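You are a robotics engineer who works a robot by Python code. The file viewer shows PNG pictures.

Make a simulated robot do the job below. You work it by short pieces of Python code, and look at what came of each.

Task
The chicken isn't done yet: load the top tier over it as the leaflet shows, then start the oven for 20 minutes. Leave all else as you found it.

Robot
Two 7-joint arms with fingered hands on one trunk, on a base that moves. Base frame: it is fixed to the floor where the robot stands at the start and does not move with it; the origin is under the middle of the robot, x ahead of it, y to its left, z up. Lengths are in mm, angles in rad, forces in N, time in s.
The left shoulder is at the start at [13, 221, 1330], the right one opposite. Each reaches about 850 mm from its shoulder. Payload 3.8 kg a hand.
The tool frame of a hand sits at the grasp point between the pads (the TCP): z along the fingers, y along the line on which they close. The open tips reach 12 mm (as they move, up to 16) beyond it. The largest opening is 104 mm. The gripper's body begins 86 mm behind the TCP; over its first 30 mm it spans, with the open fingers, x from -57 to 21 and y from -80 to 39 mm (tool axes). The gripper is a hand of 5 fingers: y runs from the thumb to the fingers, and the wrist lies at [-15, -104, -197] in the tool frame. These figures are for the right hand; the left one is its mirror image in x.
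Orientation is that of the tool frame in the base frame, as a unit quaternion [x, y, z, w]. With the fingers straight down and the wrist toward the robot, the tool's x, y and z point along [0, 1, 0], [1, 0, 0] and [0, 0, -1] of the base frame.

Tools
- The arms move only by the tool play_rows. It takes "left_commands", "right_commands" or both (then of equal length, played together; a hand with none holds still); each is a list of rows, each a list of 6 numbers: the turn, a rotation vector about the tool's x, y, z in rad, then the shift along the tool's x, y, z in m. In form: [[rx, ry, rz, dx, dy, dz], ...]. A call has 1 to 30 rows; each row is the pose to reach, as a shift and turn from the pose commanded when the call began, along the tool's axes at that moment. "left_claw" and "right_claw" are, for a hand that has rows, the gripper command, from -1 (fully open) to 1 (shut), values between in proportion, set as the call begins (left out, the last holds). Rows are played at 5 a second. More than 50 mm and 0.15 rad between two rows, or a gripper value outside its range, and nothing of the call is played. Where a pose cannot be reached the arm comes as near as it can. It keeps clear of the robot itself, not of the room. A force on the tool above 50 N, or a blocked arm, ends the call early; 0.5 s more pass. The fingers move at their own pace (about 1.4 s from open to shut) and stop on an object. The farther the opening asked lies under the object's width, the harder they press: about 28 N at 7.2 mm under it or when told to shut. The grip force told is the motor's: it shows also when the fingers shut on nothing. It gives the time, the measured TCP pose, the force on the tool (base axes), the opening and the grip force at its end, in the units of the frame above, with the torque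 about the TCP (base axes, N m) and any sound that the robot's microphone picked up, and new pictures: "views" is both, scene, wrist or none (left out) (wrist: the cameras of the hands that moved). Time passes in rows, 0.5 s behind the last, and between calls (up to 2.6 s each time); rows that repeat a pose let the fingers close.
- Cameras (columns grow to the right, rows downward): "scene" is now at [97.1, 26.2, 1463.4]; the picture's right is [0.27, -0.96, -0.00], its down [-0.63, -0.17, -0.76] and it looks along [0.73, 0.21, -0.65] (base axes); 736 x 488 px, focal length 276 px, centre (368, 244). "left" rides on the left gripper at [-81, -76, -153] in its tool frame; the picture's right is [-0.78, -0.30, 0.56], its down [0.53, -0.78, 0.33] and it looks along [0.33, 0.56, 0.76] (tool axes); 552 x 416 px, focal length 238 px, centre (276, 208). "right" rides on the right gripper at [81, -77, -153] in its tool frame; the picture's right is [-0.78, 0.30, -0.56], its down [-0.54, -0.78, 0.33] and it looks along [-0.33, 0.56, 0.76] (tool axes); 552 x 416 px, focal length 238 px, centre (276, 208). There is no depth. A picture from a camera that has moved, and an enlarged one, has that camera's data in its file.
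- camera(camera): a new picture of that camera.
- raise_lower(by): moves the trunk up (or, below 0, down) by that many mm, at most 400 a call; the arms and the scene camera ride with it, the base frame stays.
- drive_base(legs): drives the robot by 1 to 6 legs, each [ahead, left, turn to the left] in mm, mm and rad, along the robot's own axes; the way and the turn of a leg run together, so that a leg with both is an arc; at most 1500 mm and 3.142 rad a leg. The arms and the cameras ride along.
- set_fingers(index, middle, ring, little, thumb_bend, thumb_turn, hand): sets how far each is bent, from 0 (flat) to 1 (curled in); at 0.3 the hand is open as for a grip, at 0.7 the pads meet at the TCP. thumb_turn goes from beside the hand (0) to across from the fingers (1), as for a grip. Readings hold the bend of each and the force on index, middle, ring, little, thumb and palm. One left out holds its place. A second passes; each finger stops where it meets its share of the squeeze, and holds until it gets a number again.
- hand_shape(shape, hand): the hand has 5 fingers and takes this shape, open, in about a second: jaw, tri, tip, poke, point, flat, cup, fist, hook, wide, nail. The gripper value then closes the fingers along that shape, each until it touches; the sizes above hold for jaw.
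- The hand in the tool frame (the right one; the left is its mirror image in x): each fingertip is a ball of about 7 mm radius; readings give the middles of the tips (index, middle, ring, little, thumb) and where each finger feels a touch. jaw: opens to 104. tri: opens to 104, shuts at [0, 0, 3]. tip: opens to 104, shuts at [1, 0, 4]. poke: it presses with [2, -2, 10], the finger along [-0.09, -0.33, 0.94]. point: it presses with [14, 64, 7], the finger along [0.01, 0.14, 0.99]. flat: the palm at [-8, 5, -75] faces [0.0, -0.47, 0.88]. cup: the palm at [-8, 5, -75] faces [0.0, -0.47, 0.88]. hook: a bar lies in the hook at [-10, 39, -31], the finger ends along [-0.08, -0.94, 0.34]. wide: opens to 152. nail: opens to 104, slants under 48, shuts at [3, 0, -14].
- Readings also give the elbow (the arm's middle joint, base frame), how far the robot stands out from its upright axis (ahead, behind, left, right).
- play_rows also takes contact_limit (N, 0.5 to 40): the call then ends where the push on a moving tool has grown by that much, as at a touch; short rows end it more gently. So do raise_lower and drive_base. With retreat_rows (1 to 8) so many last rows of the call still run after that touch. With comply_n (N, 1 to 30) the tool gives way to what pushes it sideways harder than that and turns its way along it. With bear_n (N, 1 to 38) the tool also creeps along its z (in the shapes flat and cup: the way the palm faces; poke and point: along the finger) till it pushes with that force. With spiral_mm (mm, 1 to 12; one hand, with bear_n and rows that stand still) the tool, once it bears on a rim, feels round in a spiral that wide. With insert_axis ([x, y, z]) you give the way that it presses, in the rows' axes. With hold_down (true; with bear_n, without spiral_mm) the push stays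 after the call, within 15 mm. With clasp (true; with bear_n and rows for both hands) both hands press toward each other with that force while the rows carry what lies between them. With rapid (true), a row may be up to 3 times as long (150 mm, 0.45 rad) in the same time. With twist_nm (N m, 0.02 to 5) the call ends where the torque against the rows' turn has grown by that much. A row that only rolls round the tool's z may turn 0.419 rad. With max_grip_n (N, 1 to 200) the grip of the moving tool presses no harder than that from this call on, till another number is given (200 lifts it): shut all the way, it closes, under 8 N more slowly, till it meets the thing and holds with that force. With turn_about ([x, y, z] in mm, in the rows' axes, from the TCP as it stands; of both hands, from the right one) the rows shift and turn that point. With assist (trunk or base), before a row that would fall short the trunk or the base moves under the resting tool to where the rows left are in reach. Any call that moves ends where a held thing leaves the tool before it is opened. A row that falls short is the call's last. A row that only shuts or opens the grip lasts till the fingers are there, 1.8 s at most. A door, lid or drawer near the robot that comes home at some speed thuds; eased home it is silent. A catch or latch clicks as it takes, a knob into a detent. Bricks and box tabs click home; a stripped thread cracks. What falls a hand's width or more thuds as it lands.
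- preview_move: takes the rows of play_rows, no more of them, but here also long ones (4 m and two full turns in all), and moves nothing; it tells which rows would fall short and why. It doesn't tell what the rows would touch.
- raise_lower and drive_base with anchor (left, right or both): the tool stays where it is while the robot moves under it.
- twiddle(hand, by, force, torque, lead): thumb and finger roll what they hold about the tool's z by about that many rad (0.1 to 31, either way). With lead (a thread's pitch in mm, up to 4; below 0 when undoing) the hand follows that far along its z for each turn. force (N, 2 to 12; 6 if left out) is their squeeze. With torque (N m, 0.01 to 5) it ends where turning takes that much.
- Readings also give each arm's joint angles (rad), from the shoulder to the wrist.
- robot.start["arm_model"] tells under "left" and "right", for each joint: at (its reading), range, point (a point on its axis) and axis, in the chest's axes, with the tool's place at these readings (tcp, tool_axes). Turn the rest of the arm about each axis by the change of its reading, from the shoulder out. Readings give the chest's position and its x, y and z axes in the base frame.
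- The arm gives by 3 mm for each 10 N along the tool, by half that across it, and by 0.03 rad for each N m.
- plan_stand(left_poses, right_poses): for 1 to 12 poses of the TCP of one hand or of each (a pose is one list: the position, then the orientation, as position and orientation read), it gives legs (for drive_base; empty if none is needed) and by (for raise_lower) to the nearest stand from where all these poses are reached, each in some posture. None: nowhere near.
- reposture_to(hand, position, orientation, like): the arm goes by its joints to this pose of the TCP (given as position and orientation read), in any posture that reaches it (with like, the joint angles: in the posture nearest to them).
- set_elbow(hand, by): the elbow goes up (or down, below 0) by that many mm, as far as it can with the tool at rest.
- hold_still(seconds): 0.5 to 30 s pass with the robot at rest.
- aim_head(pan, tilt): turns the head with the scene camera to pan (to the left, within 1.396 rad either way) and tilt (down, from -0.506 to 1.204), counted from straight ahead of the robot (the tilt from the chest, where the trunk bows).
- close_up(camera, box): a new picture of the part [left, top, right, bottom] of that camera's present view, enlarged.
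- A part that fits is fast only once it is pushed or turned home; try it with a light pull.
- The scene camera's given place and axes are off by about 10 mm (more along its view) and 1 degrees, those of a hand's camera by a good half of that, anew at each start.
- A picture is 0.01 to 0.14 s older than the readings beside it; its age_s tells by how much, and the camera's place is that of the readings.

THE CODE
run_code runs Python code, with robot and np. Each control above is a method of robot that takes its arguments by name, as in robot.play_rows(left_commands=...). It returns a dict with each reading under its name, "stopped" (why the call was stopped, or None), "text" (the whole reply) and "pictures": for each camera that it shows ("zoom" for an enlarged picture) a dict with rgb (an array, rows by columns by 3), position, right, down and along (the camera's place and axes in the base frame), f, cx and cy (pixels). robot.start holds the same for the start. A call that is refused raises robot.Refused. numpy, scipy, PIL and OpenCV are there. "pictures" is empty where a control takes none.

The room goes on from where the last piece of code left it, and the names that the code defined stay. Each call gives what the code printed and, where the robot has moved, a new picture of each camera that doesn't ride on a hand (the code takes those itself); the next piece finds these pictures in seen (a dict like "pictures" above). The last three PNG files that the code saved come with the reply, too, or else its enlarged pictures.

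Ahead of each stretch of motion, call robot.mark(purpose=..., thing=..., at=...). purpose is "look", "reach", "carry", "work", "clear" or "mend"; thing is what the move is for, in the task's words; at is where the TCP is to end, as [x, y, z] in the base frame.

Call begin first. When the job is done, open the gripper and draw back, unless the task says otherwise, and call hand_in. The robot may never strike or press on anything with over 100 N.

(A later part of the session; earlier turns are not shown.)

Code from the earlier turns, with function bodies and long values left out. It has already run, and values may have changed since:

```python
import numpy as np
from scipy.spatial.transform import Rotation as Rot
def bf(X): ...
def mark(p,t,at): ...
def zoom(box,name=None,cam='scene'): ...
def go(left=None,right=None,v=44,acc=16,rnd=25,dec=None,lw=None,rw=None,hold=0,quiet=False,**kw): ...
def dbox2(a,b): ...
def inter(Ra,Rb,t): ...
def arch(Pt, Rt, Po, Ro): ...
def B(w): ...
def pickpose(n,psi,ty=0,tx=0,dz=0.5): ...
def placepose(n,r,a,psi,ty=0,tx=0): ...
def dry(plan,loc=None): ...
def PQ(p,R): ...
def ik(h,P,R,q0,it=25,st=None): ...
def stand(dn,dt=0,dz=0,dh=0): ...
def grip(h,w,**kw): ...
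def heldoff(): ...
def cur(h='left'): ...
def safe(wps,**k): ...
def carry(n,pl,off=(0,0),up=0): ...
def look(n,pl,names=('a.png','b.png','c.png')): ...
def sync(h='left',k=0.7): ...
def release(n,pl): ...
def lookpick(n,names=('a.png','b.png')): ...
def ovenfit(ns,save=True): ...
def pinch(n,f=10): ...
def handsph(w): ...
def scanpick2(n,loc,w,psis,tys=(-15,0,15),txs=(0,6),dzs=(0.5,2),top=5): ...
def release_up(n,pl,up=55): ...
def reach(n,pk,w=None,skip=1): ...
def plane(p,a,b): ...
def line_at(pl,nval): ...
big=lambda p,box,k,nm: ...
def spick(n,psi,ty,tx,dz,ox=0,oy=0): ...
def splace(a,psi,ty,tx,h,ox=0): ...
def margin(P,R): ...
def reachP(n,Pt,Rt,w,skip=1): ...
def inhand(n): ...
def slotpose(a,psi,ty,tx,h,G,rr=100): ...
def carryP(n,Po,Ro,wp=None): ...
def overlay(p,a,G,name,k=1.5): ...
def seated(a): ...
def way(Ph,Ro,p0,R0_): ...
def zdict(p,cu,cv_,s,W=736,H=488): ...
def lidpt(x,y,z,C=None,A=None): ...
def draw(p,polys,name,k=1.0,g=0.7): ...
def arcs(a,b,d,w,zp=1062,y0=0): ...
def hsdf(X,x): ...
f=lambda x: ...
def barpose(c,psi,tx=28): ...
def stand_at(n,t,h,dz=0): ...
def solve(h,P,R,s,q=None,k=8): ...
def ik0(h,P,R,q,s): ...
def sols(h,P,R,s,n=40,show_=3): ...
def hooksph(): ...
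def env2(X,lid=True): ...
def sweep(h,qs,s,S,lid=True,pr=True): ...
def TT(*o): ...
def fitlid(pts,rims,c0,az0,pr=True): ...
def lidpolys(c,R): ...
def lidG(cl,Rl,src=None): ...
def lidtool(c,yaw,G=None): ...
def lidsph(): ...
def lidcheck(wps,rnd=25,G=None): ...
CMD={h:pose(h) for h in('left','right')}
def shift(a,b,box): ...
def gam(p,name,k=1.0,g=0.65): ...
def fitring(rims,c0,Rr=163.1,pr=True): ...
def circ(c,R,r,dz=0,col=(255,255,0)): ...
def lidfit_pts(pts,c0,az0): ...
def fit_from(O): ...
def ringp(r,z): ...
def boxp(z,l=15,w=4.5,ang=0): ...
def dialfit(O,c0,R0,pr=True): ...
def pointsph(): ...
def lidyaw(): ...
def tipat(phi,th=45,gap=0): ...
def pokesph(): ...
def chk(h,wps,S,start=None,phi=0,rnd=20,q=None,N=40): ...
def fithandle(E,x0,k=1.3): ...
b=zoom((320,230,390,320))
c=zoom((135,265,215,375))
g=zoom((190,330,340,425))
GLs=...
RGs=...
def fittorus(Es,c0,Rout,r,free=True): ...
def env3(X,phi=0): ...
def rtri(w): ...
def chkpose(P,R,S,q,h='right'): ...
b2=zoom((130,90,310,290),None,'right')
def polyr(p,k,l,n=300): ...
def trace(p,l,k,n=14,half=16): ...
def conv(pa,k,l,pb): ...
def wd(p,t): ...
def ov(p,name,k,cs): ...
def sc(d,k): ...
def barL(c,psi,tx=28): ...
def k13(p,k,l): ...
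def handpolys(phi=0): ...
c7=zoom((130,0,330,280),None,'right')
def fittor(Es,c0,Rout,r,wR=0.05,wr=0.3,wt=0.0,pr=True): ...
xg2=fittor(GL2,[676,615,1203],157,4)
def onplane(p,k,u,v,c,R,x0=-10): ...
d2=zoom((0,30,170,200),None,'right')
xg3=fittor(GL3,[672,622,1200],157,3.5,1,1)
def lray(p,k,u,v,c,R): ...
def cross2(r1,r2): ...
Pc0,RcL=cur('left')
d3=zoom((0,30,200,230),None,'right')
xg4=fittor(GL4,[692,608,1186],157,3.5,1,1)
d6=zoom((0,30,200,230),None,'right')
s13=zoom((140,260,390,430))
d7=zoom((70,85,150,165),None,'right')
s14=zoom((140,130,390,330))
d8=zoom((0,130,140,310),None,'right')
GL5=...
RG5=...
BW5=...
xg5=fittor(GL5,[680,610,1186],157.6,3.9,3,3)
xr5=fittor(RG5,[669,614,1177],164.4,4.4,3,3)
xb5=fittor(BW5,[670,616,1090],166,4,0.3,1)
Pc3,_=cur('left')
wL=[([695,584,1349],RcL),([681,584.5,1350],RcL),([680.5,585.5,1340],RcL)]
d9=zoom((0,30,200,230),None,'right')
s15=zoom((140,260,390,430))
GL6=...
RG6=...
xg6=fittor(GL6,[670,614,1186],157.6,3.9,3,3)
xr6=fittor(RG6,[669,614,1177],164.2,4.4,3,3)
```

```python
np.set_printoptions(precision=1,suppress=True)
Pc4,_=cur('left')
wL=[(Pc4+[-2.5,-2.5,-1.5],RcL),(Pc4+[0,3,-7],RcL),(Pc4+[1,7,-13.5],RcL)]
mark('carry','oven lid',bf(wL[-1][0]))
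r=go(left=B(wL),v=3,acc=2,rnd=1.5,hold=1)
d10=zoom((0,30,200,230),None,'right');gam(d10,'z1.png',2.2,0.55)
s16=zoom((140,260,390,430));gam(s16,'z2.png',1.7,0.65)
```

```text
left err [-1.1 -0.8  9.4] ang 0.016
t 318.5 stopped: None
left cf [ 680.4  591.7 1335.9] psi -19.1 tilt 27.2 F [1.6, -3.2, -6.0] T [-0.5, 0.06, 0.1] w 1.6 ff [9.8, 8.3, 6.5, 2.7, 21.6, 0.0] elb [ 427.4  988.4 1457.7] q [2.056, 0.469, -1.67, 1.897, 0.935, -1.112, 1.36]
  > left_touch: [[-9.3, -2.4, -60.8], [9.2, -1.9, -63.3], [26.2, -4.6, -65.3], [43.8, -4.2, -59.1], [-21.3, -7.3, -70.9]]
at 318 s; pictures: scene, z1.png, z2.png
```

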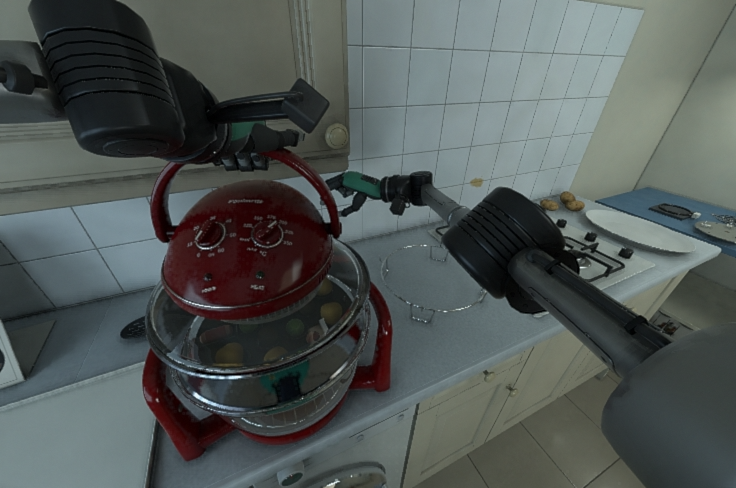

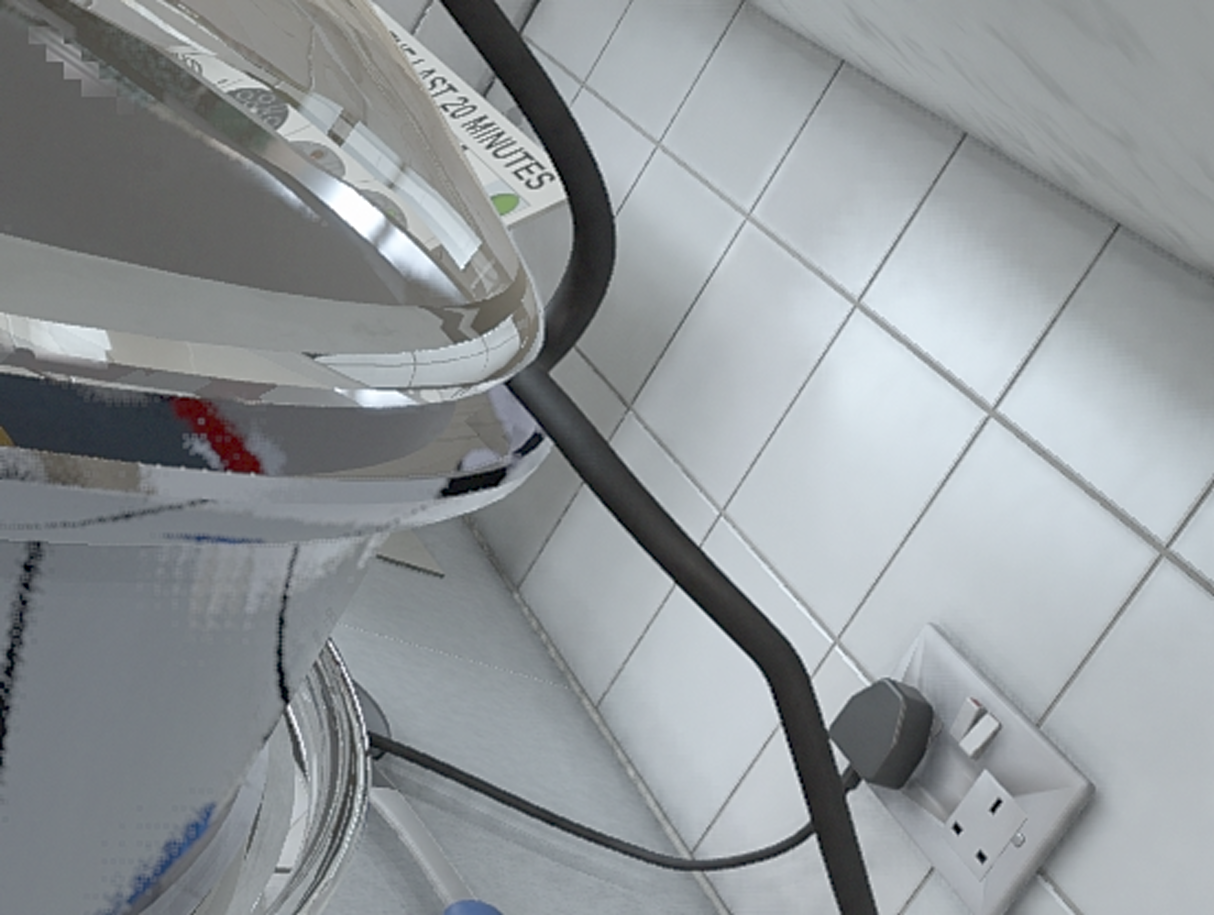

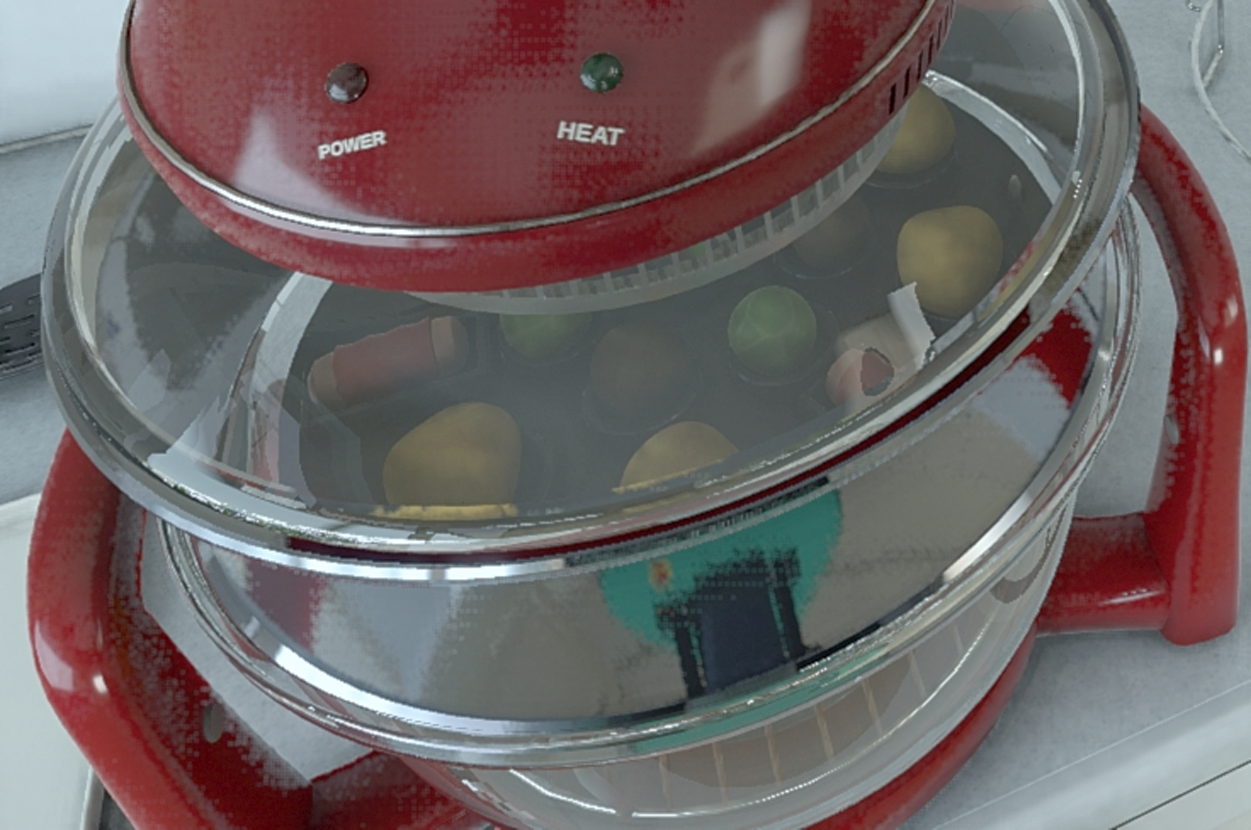

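```python
np.set_printoptions(precision=2,suppress=True)
GL7=[(s16,1.7,[(118,92),(75,155),(47,240),(48,310),(75,390),(140,465),(230,518),(350,548),(480,553),(630,535),(780,487),(900,420),(1005,325),(1080,210),(1105,100),(1097,25)]),
(d10,2.2,[(545,325),(535,355),(500,385),(440,402),(350,408),(220,398),(60,380)])]
RG7=[(s16,1.7,[(43,340),(62,410),(105,475),(180,530),(330,574),(460,581),(1112,225),(1140,135),(1136,60),(1115,10)]),(d10,2.2,[(546,458),(510,490),(440,518),(340,538),(210,546),(60,543)])]
xg7=fittor(GL7,[670,614,1186],157.6,3.9,3,3);xr7=fittor(RG7,[669,614,1177],164.2,4.4,3,3)
print('offset',xg7[:3]-xr7[:3],'rel tilt',xg7[3:5]-xr7[3:5])
# first setting, same model, from the right camera + scene of that time
GL0=[(b2,2,[(568,420),(560,465),(530,510),(470,550),(380,577),(250,592),(100,596)]),(b,1.4,GLs[2][2]),(c,1.4,GLs[3][2])]
RG0=[(b2,2,[(571,500),(560,540),(520,585),(460,625),(380,655),(250,672),(100,675)]),(b,1.4,RGs[2][2]),(c,1.4,RGs[3][2]),(g,1.4,RGs[4][2][:2])]
for nm in 'bcg': print(nm,type(globals()[nm]))
e1=zoom((60,85,140,165),None,'right');gam(e1,'z1.png',2.0,0.5)
```

```text
c [ 669.14  621.13 1182.99] normal [-2.75 -1.79] R,r [157.33   3.94] rms 0.84 [ 0.3  0.5 -0.2 -0.8 -0.7 -0.3  0.2  0.1 -0.1  0.4  0.6  0.  -1.5 -2.  -0.4  3.1 -0.4 -0.5 -0.2  0.   0.2  0.   0.2 -0.8  0.1 -0.  -0. ]
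c [ 667.31  616.98 1175.97] normal [1.48 0.52] R,r [164.3    4.45] rms 0.57 [ 0.4 -0.2  0.   0.2  0.   0.3 -0.7 -0.3  0.4  0.6  0.8 -0.9 -1.   0.   0.8  1.3  0.3  0.2  0.   0. ]
offset [1.83 4.15 7.02] rel tilt [-4.23 -2.31]
b <class 'dict'>
c <class 'dict'>
g <class 'dict'>
at 318 s; pictures: z1.png
```

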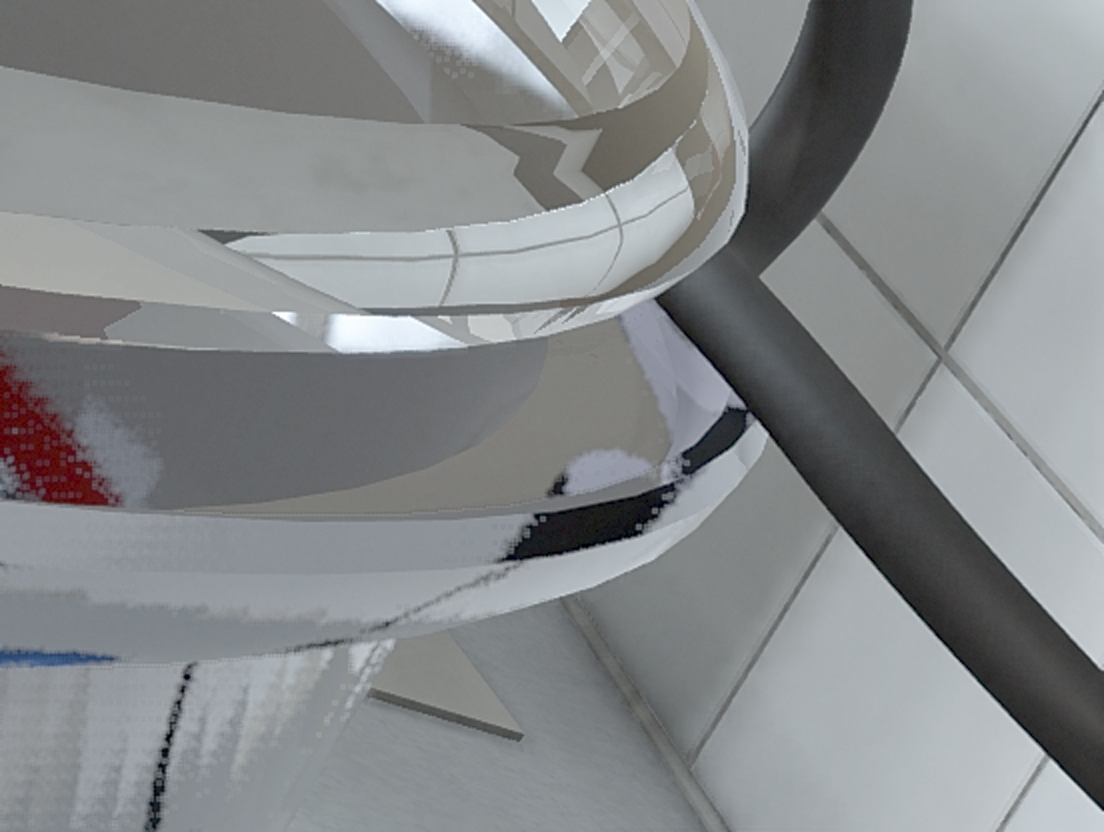

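```python
np.set_printoptions(precision=1,suppress=True)
Pc5,_=cur('left')
wL=[(Pc5+[0,-2.5,-11],RcL)]
mark('work','oven lid',bf(wL[-1][0]))
r=go(left=B(wL),v=3,acc=2,hold=2)
d11=zoom((0,30,200,230),None,'right');gam(d11,'z1.png',2.2,0.55)
s17=zoom((140,260,390,430));gam(s17,'z2.png',1.7,0.65)
```

```text
left err [-2.5 -0.1 19.5] ang 0.030
t 320.6 stopped: None
left cf [ 679.   589.9 1335. ] psi -18.8 tilt 26.6 F [4.1, -0.7, 10.9] T [-0.77, 0.88, 0.0] w 1.3 ff [8.5, 7.1, 5.5, 2.1, 33.1, 0.0] elb [ 427.9  985.4 1452.6] q [2.046, 0.468, -1.663, 1.89, 0.948, -1.11, 1.354]
  > left_mean force: [4.32, -1.27, 11.27]
  > left_touch: [[-9.3, -2.2, -60.6], [9.6, -2.1, -63.9], [25.6, -4.5, -67.0], [45.0, -2.7, -62.1], [-21.2, -7.0, -72.4]]
  > right_mean force: [-0.1, -0.2, 0.05]
at 321 s; pictures: scene, z1.png, z2.png
```

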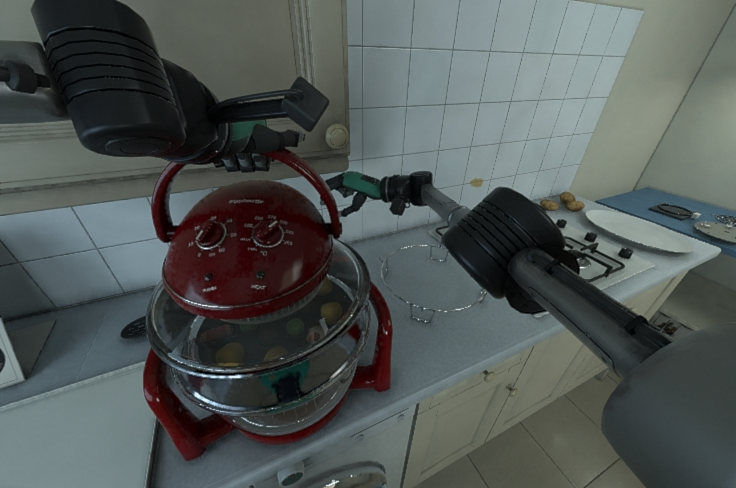

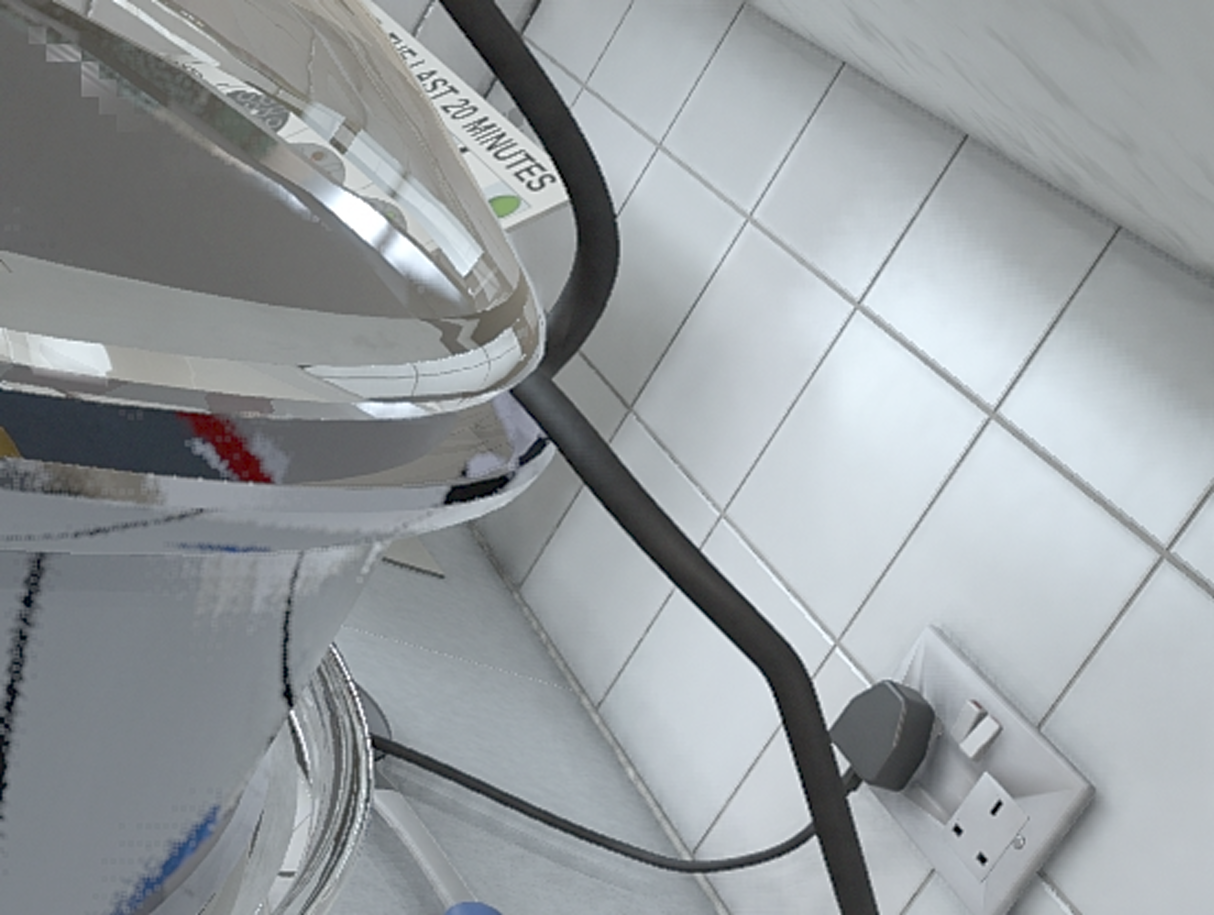

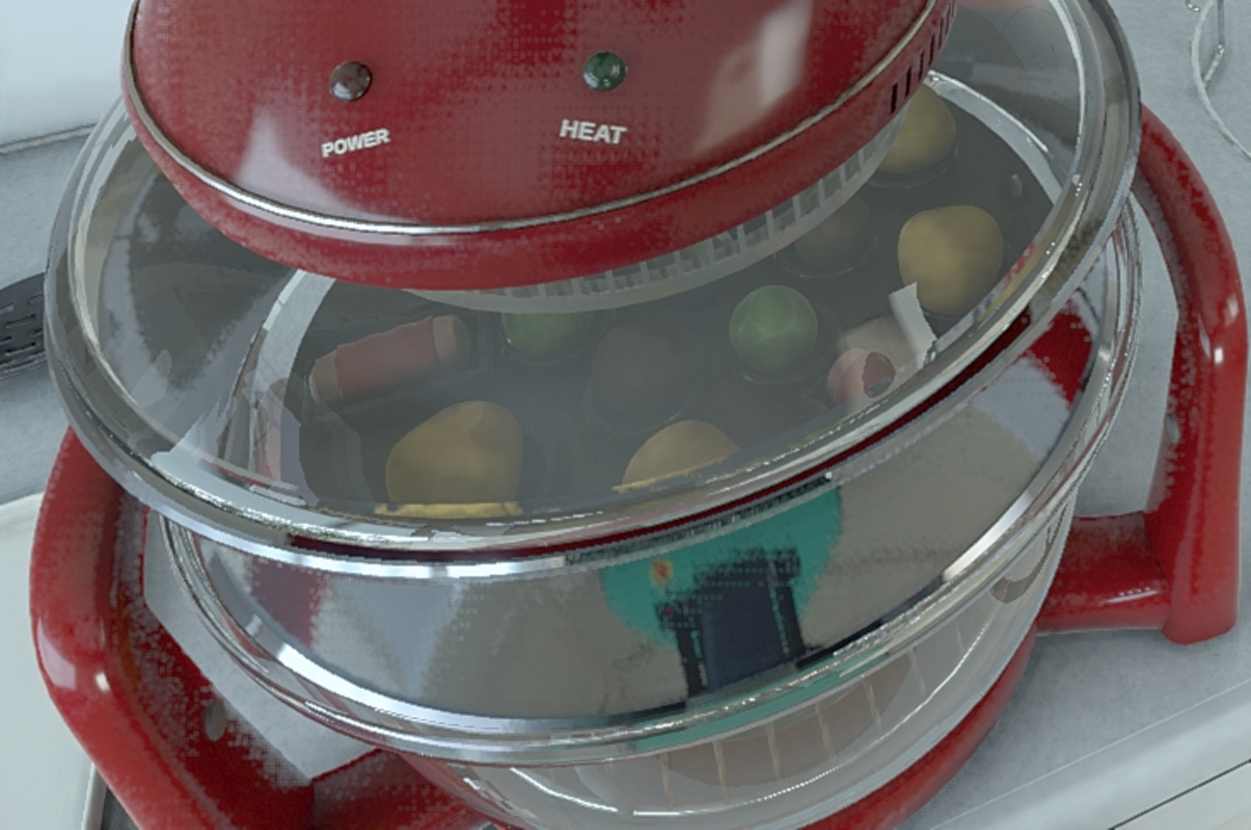

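```python
np.set_printoptions(precision=1,suppress=True)
def lidR(x,yaw): return Rot.from_rotvec([-x[4],x[3],0],degrees=True)*Rot.from_euler('z',yaw,degrees=True)
d12=zoom((40,0,180,150),None,'right');gam(d12,'z1.png',2.2,0.5)
for nm,p,k,x,yaw,l in[('d3 hanging',d3,2.2,xg4,-108,[(592,48),(606,55),(690,190),(728,300),(705,385),(638,500),(690,680),(785,800)]),
 ('d6',d6,2.2,xg5,-108,[(540,20),(552,30),(655,175),(690,295),(672,375),(592,480),(650,660),(740,780)]),
 ('d2 on lip',d2,2.2,xg3,-108,[(685,0),(748,200),(715,320),(635,370),(870,770)]),
 ('d9',d9,2.2,xg6,-108,[(535,0),(632,220),(605,305),(550,362),(770,675)]),
 ('d10 loaded',d10,2.2,xg7,-108,[(465,0),(595,240),(570,330),(533,378),(775,655)]),
 ('c7 tension',c7,2.2,xg2,-111.7,[(484,172),(545,275),(572,370),(560,440),(540,515)])]:
    print(nm,[onplane(p,k,u,v,x[:3],lidR(x,yaw),-10).round(1)[1:].tolist() for u,v in l])
```

```text
d3 hanging [[123.4, 41.1], [125.2, 41.6], [142.8, 32.4], [155.5, 20.7], [159.2, 5.5], [159.5, -19.7], [183.9, -48.8], [214.7, -66.7]]
d6 [[122.7, 41.2], [124.3, 41.1], [143.4, 31.9], [155.3, 18.2], [158.5, 4.4], [155.3, -19.4], [177.8, -47.5], [204.8, -65.8]]
d2 on lip [[141.3, 33.5], [157.1, 17.3], [160.6, 0.5], [155.5, -11.9], [212.1, -52.4]]
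d9 [[133.7, 36.3], [156.5, 16.7], [158.8, 1.9], [155.8, -11.7], [214.8, -49.1]]
d10 loaded [[130.6, 36.8], [157.6, 17.0], [160.5, 1.3], [159.1, -9.5], [218.8, -38.2]]
c7 tension [[124.1, 42.4], [140.6, 34.7], [153.6, 22.8], [158.6, 9.4], [163.0, -6.9]]
at 321 s; pictures: z1.png
```

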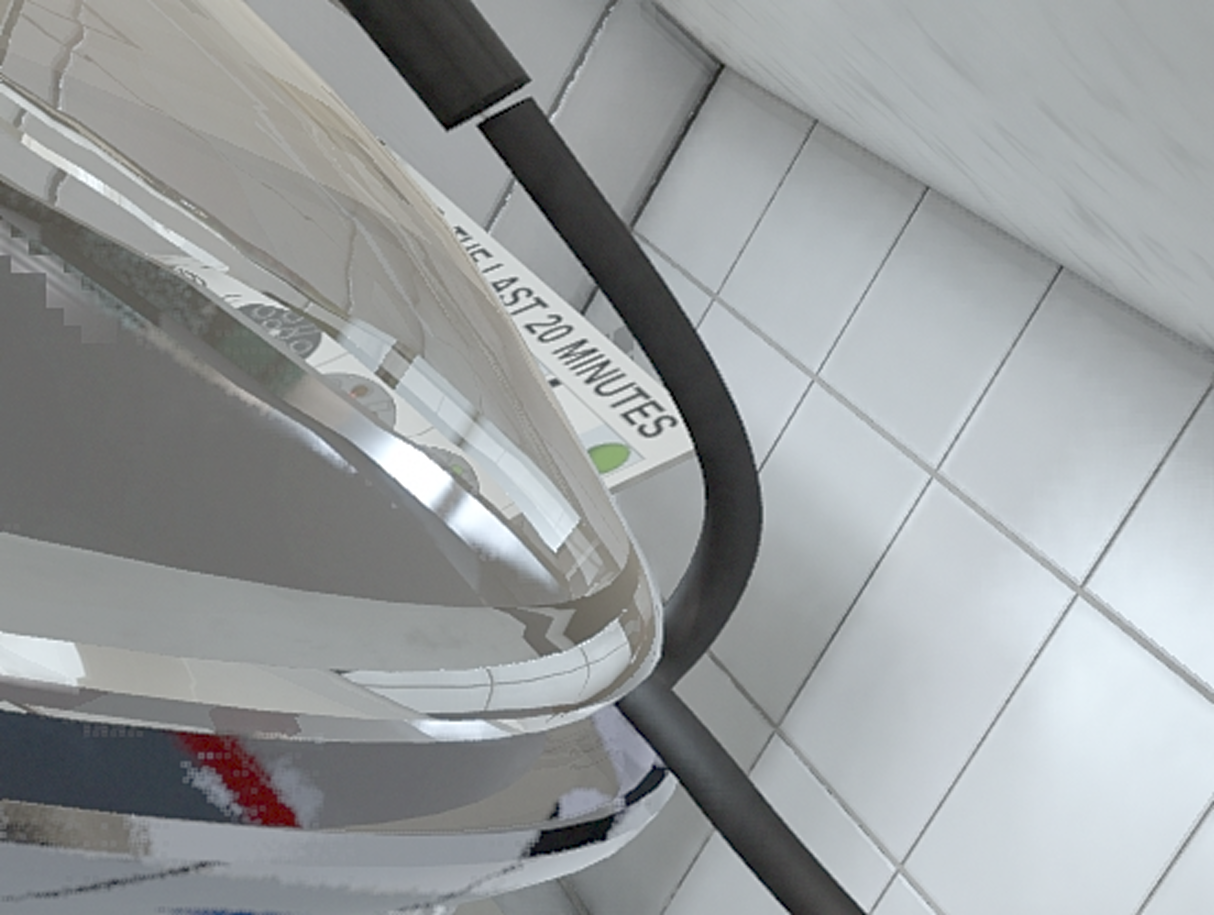

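```python
wL=[([680,590,1341],RcL),([677.5,584.3,1342],RcL),([677.5,584.5,1336],RcL),([677.5,585,1326],RcL)]
mark('carry','oven lid',bf(wL[-1][0]))
r=go(left=B(wL),v=6,acc=3,dec=1.2,rnd=1.5,hold=1)
d13=zoom((0,30,200,230),None,'right');gam(d13,'z1.png',2.2,0.55)
s18=zoom((140,260,390,430));gam(s18,'z2.png',1.7,0.65)
```

```text
left err [1.  3.9 6.5] ang 0.025
t 323.3 stopped: None
left cf [ 678.5  588.9 1332.5] psi -19.1 tilt 27.3 F [5.7, 3.6, 26.2] T [-1.37, 1.59, -0.25] w 0.9 ff [9.7, 7.4, 7.4, 1.8, 48.8, 0.0] elb [ 433.9  983.3 1454.1] q [2.037, 0.466, -1.662, 1.894, 0.925, -1.1, 1.365]
  > left_touch: [[-8.5, -1.8, -60.8], [10.2, -2.4, -64.8], [26.1, -4.8, -68.2], [44.8, -2.8, -62.7], [-21.4, -7.0, -71.8]]
at 323 s; pictures: scene, z1.png, z2.png
```

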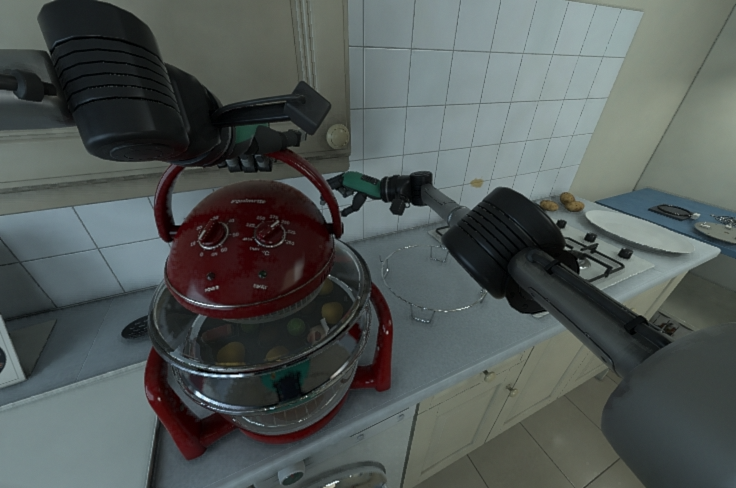

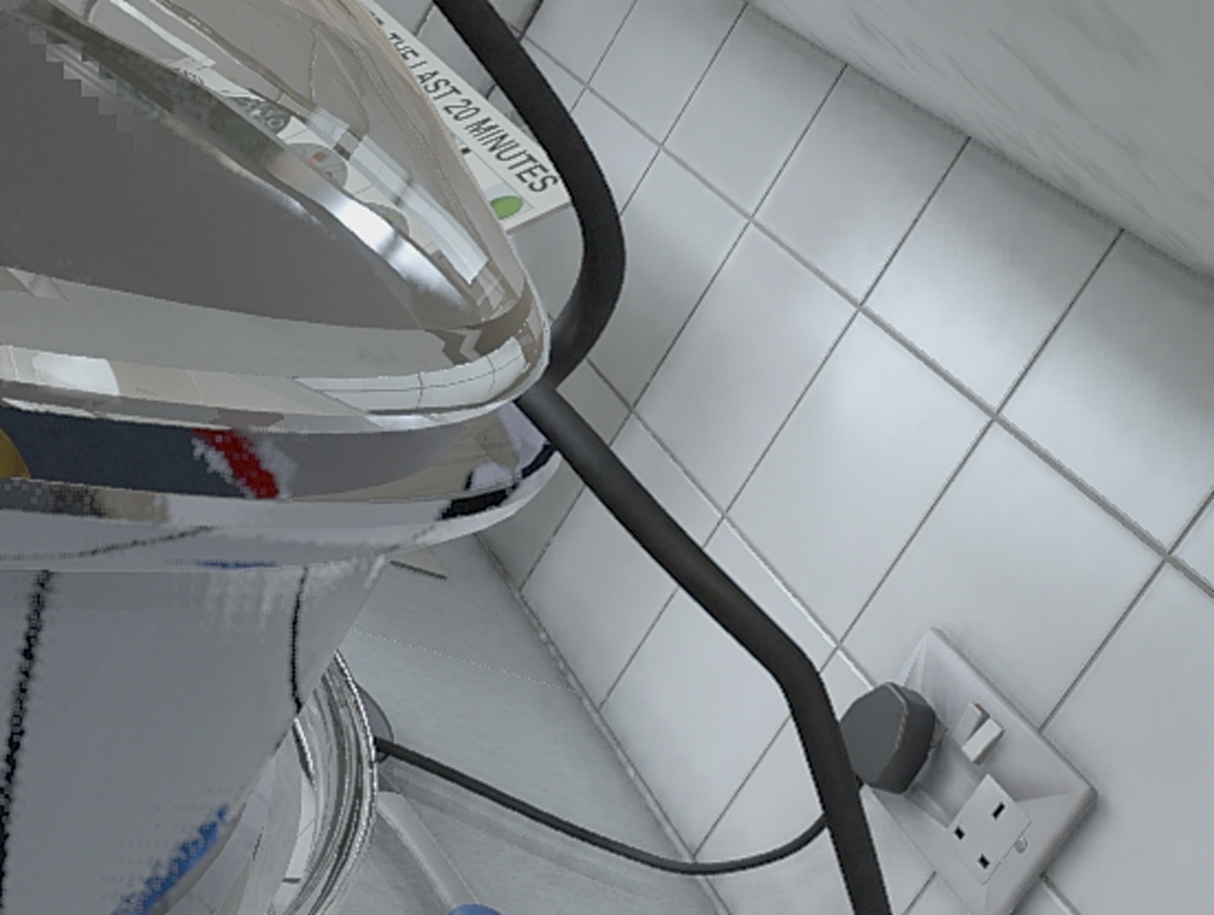

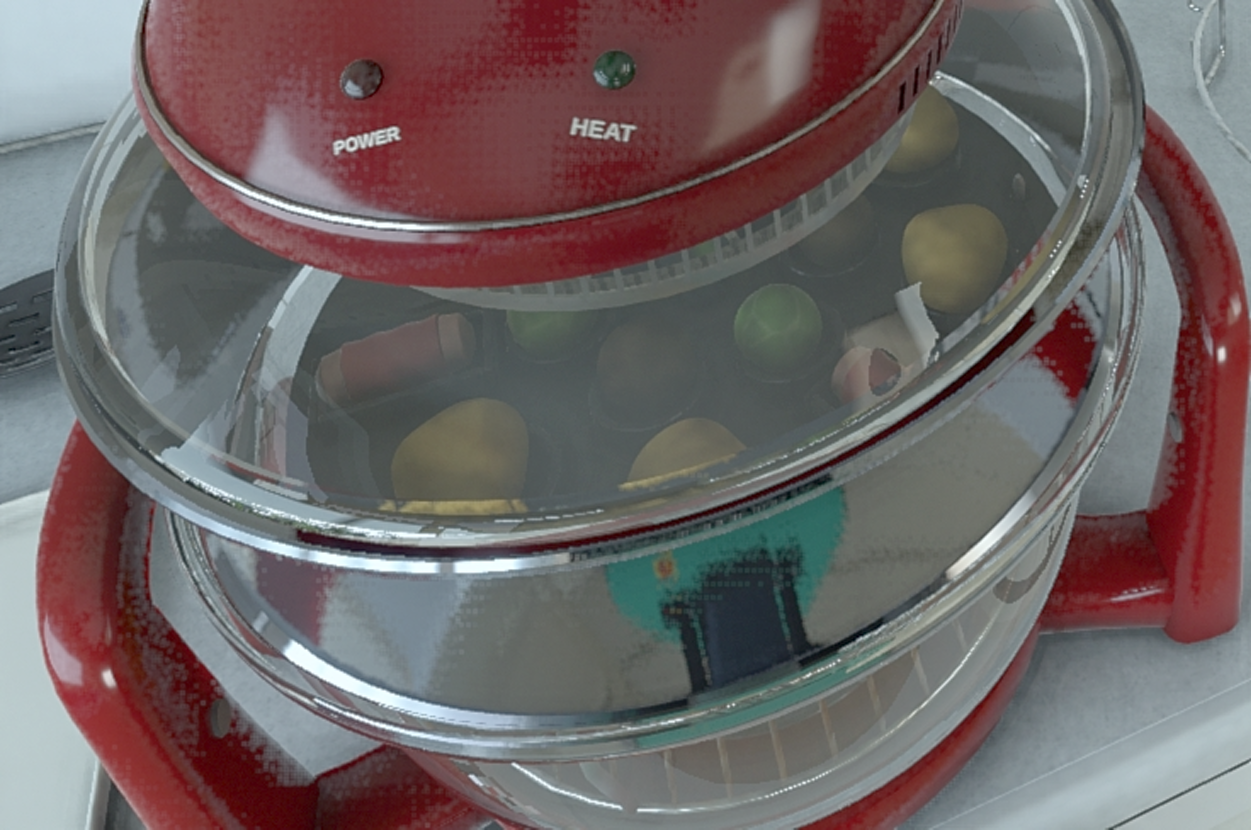

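```python
np.set_printoptions(precision=2,suppress=True)
GL8=[(s18,1.7,[(130,92),(87,155),(60,240),(60,305),(86,385),(150,460),(240,513),(360,543),(490,548),(640,529),(790,481),(910,414),(1012,320),(1086,208),(1110,100),(1102,25)]),
(d13,2.2,[(551,335),(541,366),(505,398),(445,420),(350,430),(220,426),(60,412)])]
RG8=[(s18,1.7,[(54,340),(72,407),(113,470),(188,524),(335,568),(465,575),(1116,223),(1144,133),(1140,58),(1119,10)]),(d13,2.2,[(552,470),(515,505),(445,537),(345,559),(215,569),(60,569)])]
xg8=fittor(GL8,[670,614,1186],157.6,3.9,3,3);xr8=fittor(RG8,[669,614,1177],164.2,4.4,3,3)
print('offset',xg8[:3]-xr8[:3],'rel tilt',xg8[3:5]-xr8[3:5])
print('first setting');xg0=fittor(GL0,[670,618,1183],157.6,3.9,3,3);xr0=fittor(RG0,[670,618,1177],164.2,4.4,3,3);print('offset',xg0[:3]-xr0[:3],'rel tilt',xg0[3:5]-xr0[3:5])
b4=zoom((320,230,390,320));gam(b4,'z2.png',1.4);c4_=zoom((135,265,215,375));gam(c4_,'z3.png',1.4);g4=zoom((190,330,340,425));gam(g4,'z1.png',1.4)
```

```text
c [ 668.6   621.2  1182.37] normal [-2.48 -1.63] R,r [157.2    3.95] rms 0.90 [ 0.3  0.4 -0.3 -0.8 -0.6 -0.2  0.3  0.1 -0.1  0.2  0.4 -0.  -1.7 -1.8 -0.4  3.2 -0.1 -0.7 -0.8 -0.2  0.2  0.3  0.6 -1.2  0.2 -0.  -0. ]
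c [ 666.85  617.4  1175.67] normal [1.84 0.76] R,r [164.29   4.45] rms 0.59 [ 0.3 -0.2  0.1  0.1  0.   0.3 -0.7 -0.3  0.5  0.5  0.9 -1.1 -1.   0.   0.8  1.5  0.3  0.2  0.   0. ]
offset [1.75 3.81 6.7 ] rel tilt [-4.31 -2.39]
first setting
c [ 671.83  617.04 1180.74] normal [-2.09  0.57] R,r [157.53   3.99] rms 0.66 [-1.1 -1.8 -1.1  0.   0.5  0.5  0.7  0.6  1.3  1.1  0.8 -0.4 -0.2 -0.5 -0.6 -0.1 -0.   0.   0.1  0.1 -0.2 -0.1 -0.2  0.3 -0.   0. ]
c [ 672.3  617.7 1176.2] normal [ 0.35 -0.18] R,r [164.43   4.44] rms 0.52 [-0.2  0.  -0.3  0.5  1.   0.3 -0.3  1.7  0.3 -0.2  0.1 -0.1 -0.3  0.6 -0.3 -0.4 -0.1  0.4  0.4  0.8 -0.4  0.1  0.1  0.7  0.1  0.  -0. ]
offset [-0.47 -0.66  4.54] rel tilt [-2.44  0.75]
at 323 s; pictures: z2.png, z3.png, z1.png
```

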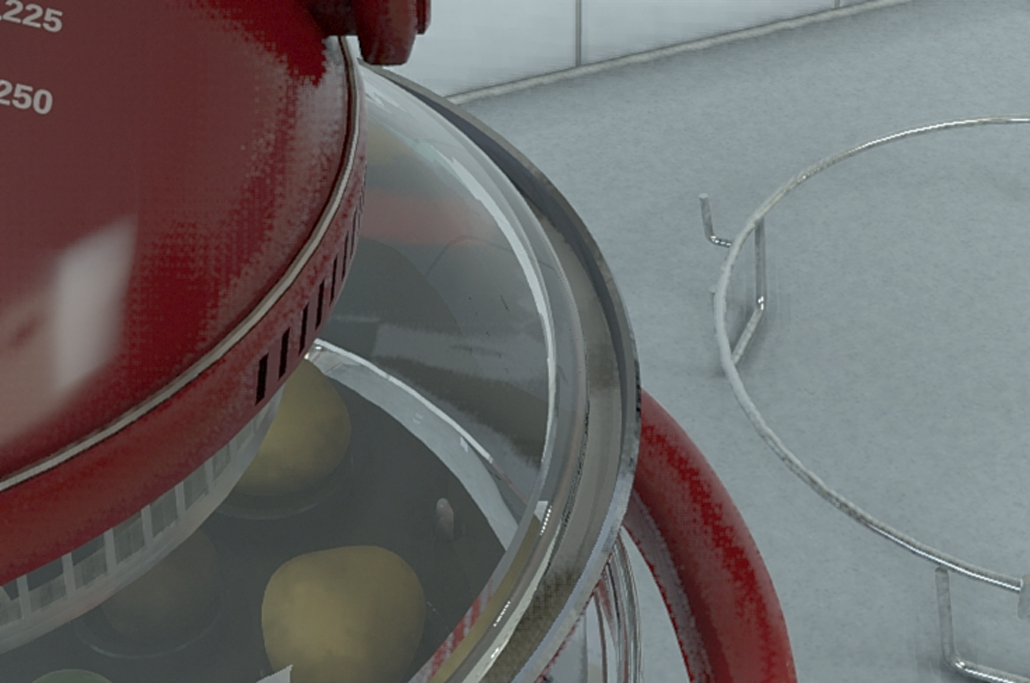

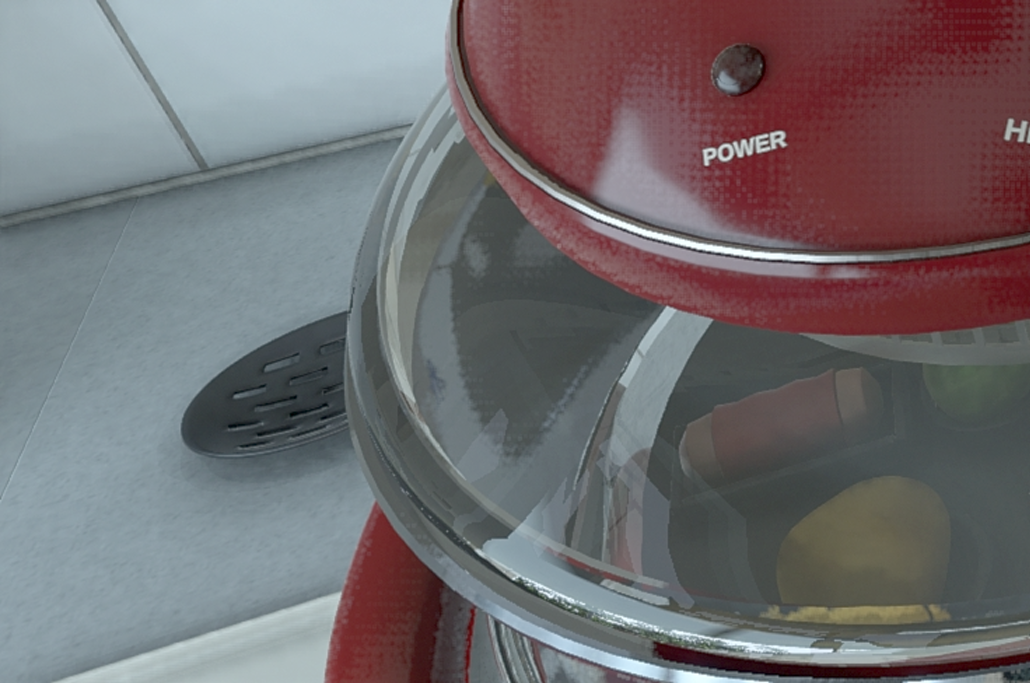

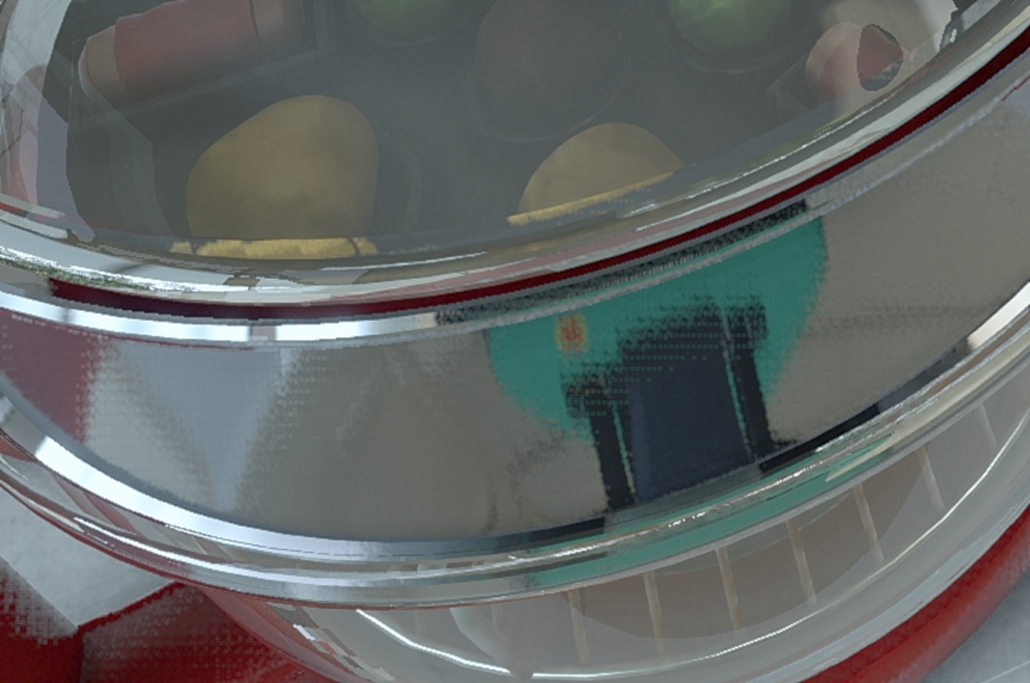

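```python
np.set_printoptions(precision=1,suppress=True)
wL=[([679,589,1346],RcL),([675.5,584.5,1348],RcL)]
mark('mend','oven lid',bf(wL[-1][0]))
r=go(left=B(wL),v=7,acc=4,dec=2,rnd=2,hold=2)
d14=zoom((0,30,200,230),None,'right');gam(d14,'z1.png',2.2,0.55)
s19=zoom((140,260,390,430));gam(s19,'z2.png',1.7,0.65)
```

```text
left err [  1.5  -0.7 -12.5] ang 0.006
t 325.6 stopped: None
left cf [ 677.   583.8 1335.5] psi -19.5 tilt 28.0 F [3.3, 1.3, -5.8] T [-1.32, 0.27, -0.09] w 0.9 ff [11.1, 10.7, 10.9, 7.0, 31.5, 0.0] elb [ 432.1  980.1 1456. ] q [2.047, 0.461, -1.663, 1.908, 0.911, -1.114, 1.379]
  > left_mean force: [2.83, 1.24, -6.61]
  > left_touch: [[-8.8, -2.5, -59.3], [9.7, -2.1, -64.6], [25.9, -5.2, -66.7], [44.0, -4.9, -62.2], [-20.6, -7.1, -71.6]]
  > right_mean force: [-0.05, 0.39, -0.01]
at 326 s; pictures: scene, z1.png, z2.png
```

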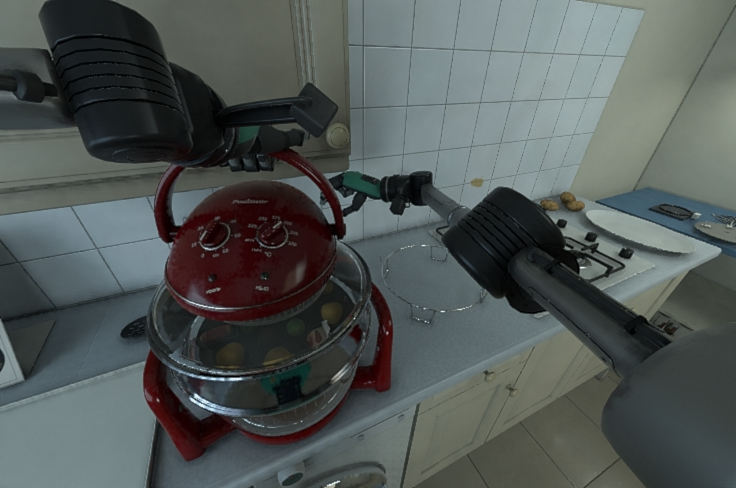

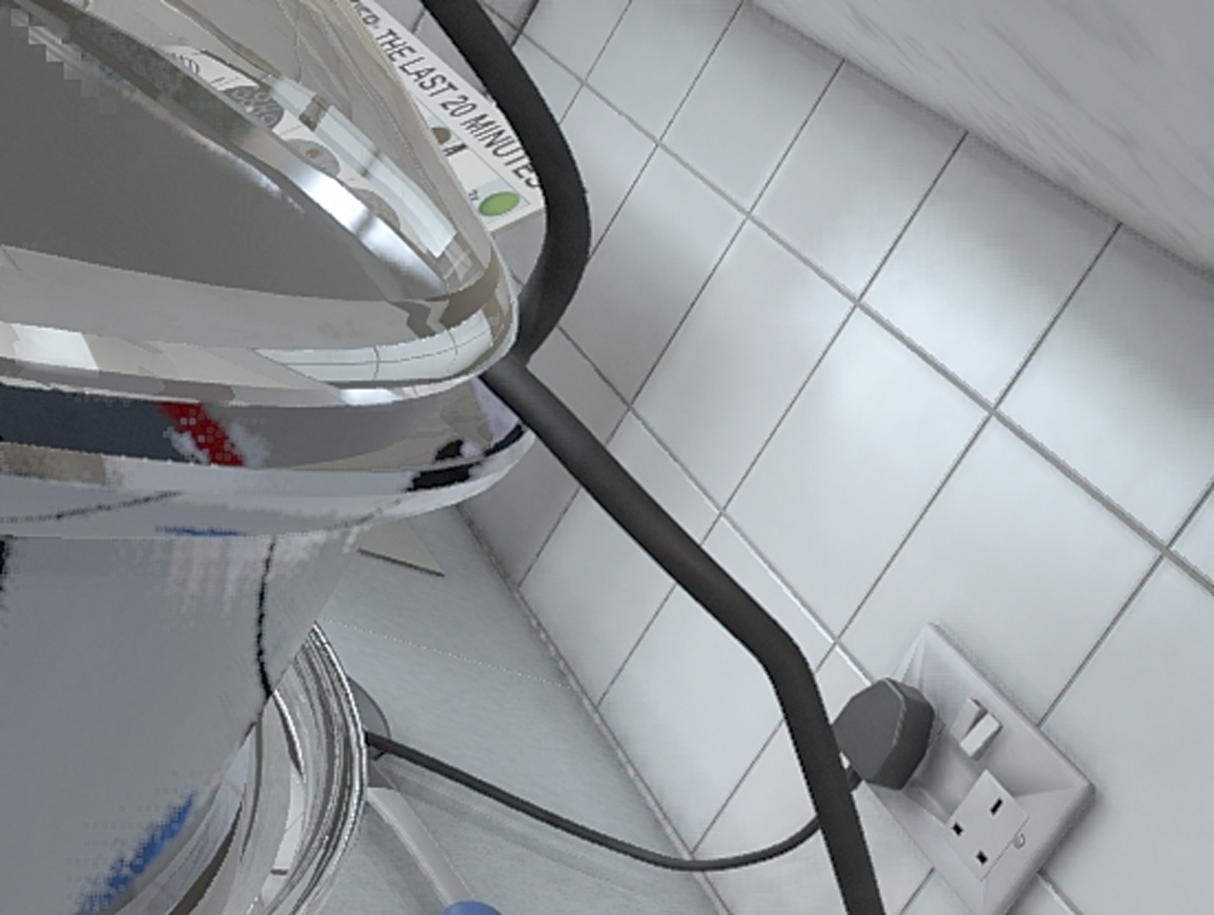

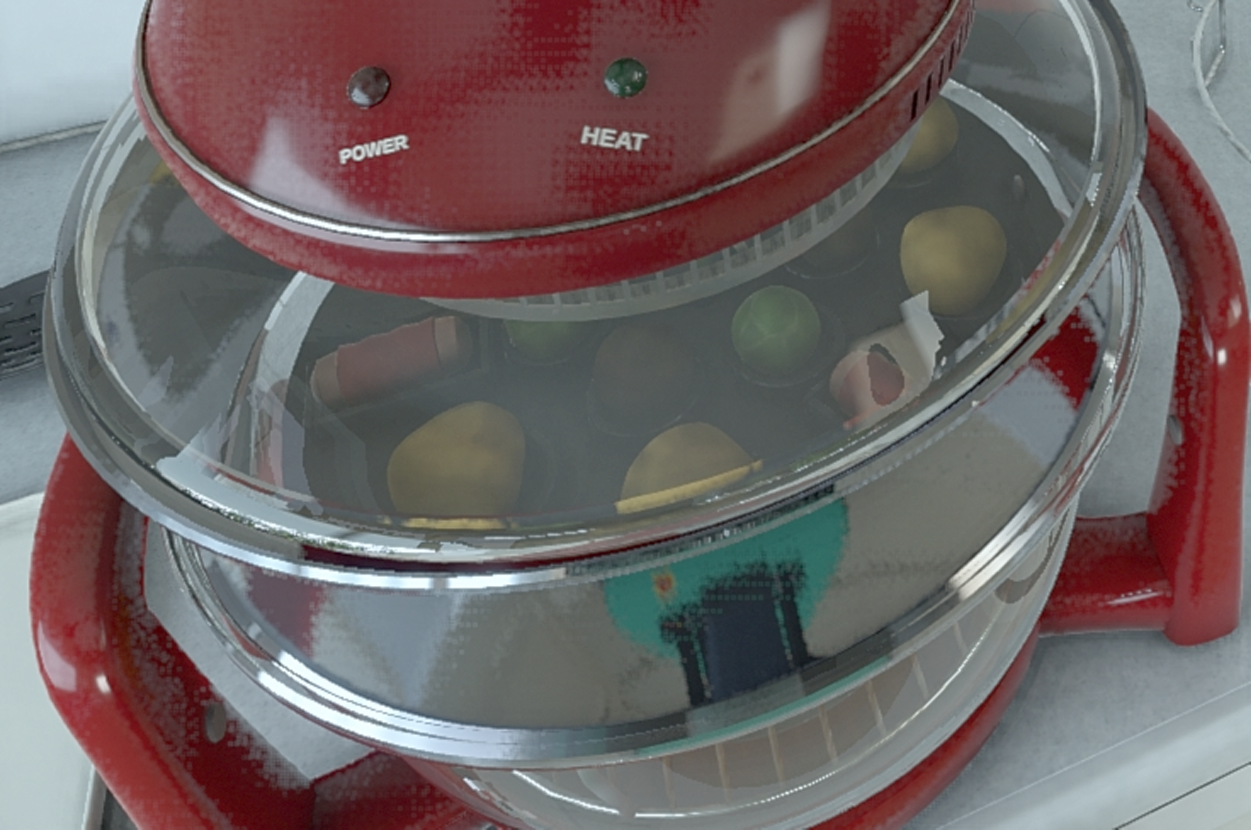

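```python
np.set_printoptions(precision=2,suppress=True)
CMD['left']=(bf([678,584.6,1328.5]),RcL)
GL9=[(s19,1.7,[(132,92),(85,158),(55,245),(54,315),(80,395),(145,472),(240,527),(360,558),(490,563),(640,545),(795,496),(920,425),(1025,328),(1100,212),(1124,100),(1114,25)]),
(d14,2.2,[(518,315),(508,345),(475,375),(415,396),(330,405),(210,402),(60,392)])]
RG9=[(s19,1.7,[(44,345),(62,415),(105,480),(182,537),(330,582),(462,589),(1120,228),(1148,138),(1144,62),(1122,12)]),(d14,2.2,[(532,445),(497,478),(425,508),(325,528),(200,537),(60,536)])]
xg9=fittor(GL9,[666,614,1186],157.6,3.9,3,3,pr=False);xr9=fittor(RG9,[665,614,1177],164.2,4.4,3,3,pr=False)
print('offset',xg9[:3]-xr9[:3],'rel tilt',xg9[3:5]-xr9[3:5])
b5=zoom((320,230,390,320));gam(b5,'z2.png',1.4);c5_=zoom((135,265,215,375));gam(c5_,'z3.png',1.4);d15=zoom((0,130,140,310),None,'right');gam(d15,'z1.png',2.0,0.55)
```

```text
c [ 663.09  618.63 1184.37] normal [-1.7  -1.87] R,r [157.4    3.96] rms 1.01 
c [ 664.03  616.96 1177.19] normal [1.79 0.65] R,r [164.19   4.45] rms 0.64 
offset [-0.94  1.66  7.18] rel tilt [-3.49 -2.53]
at 326 s; pictures: z2.png, z3.png, z1.png
```

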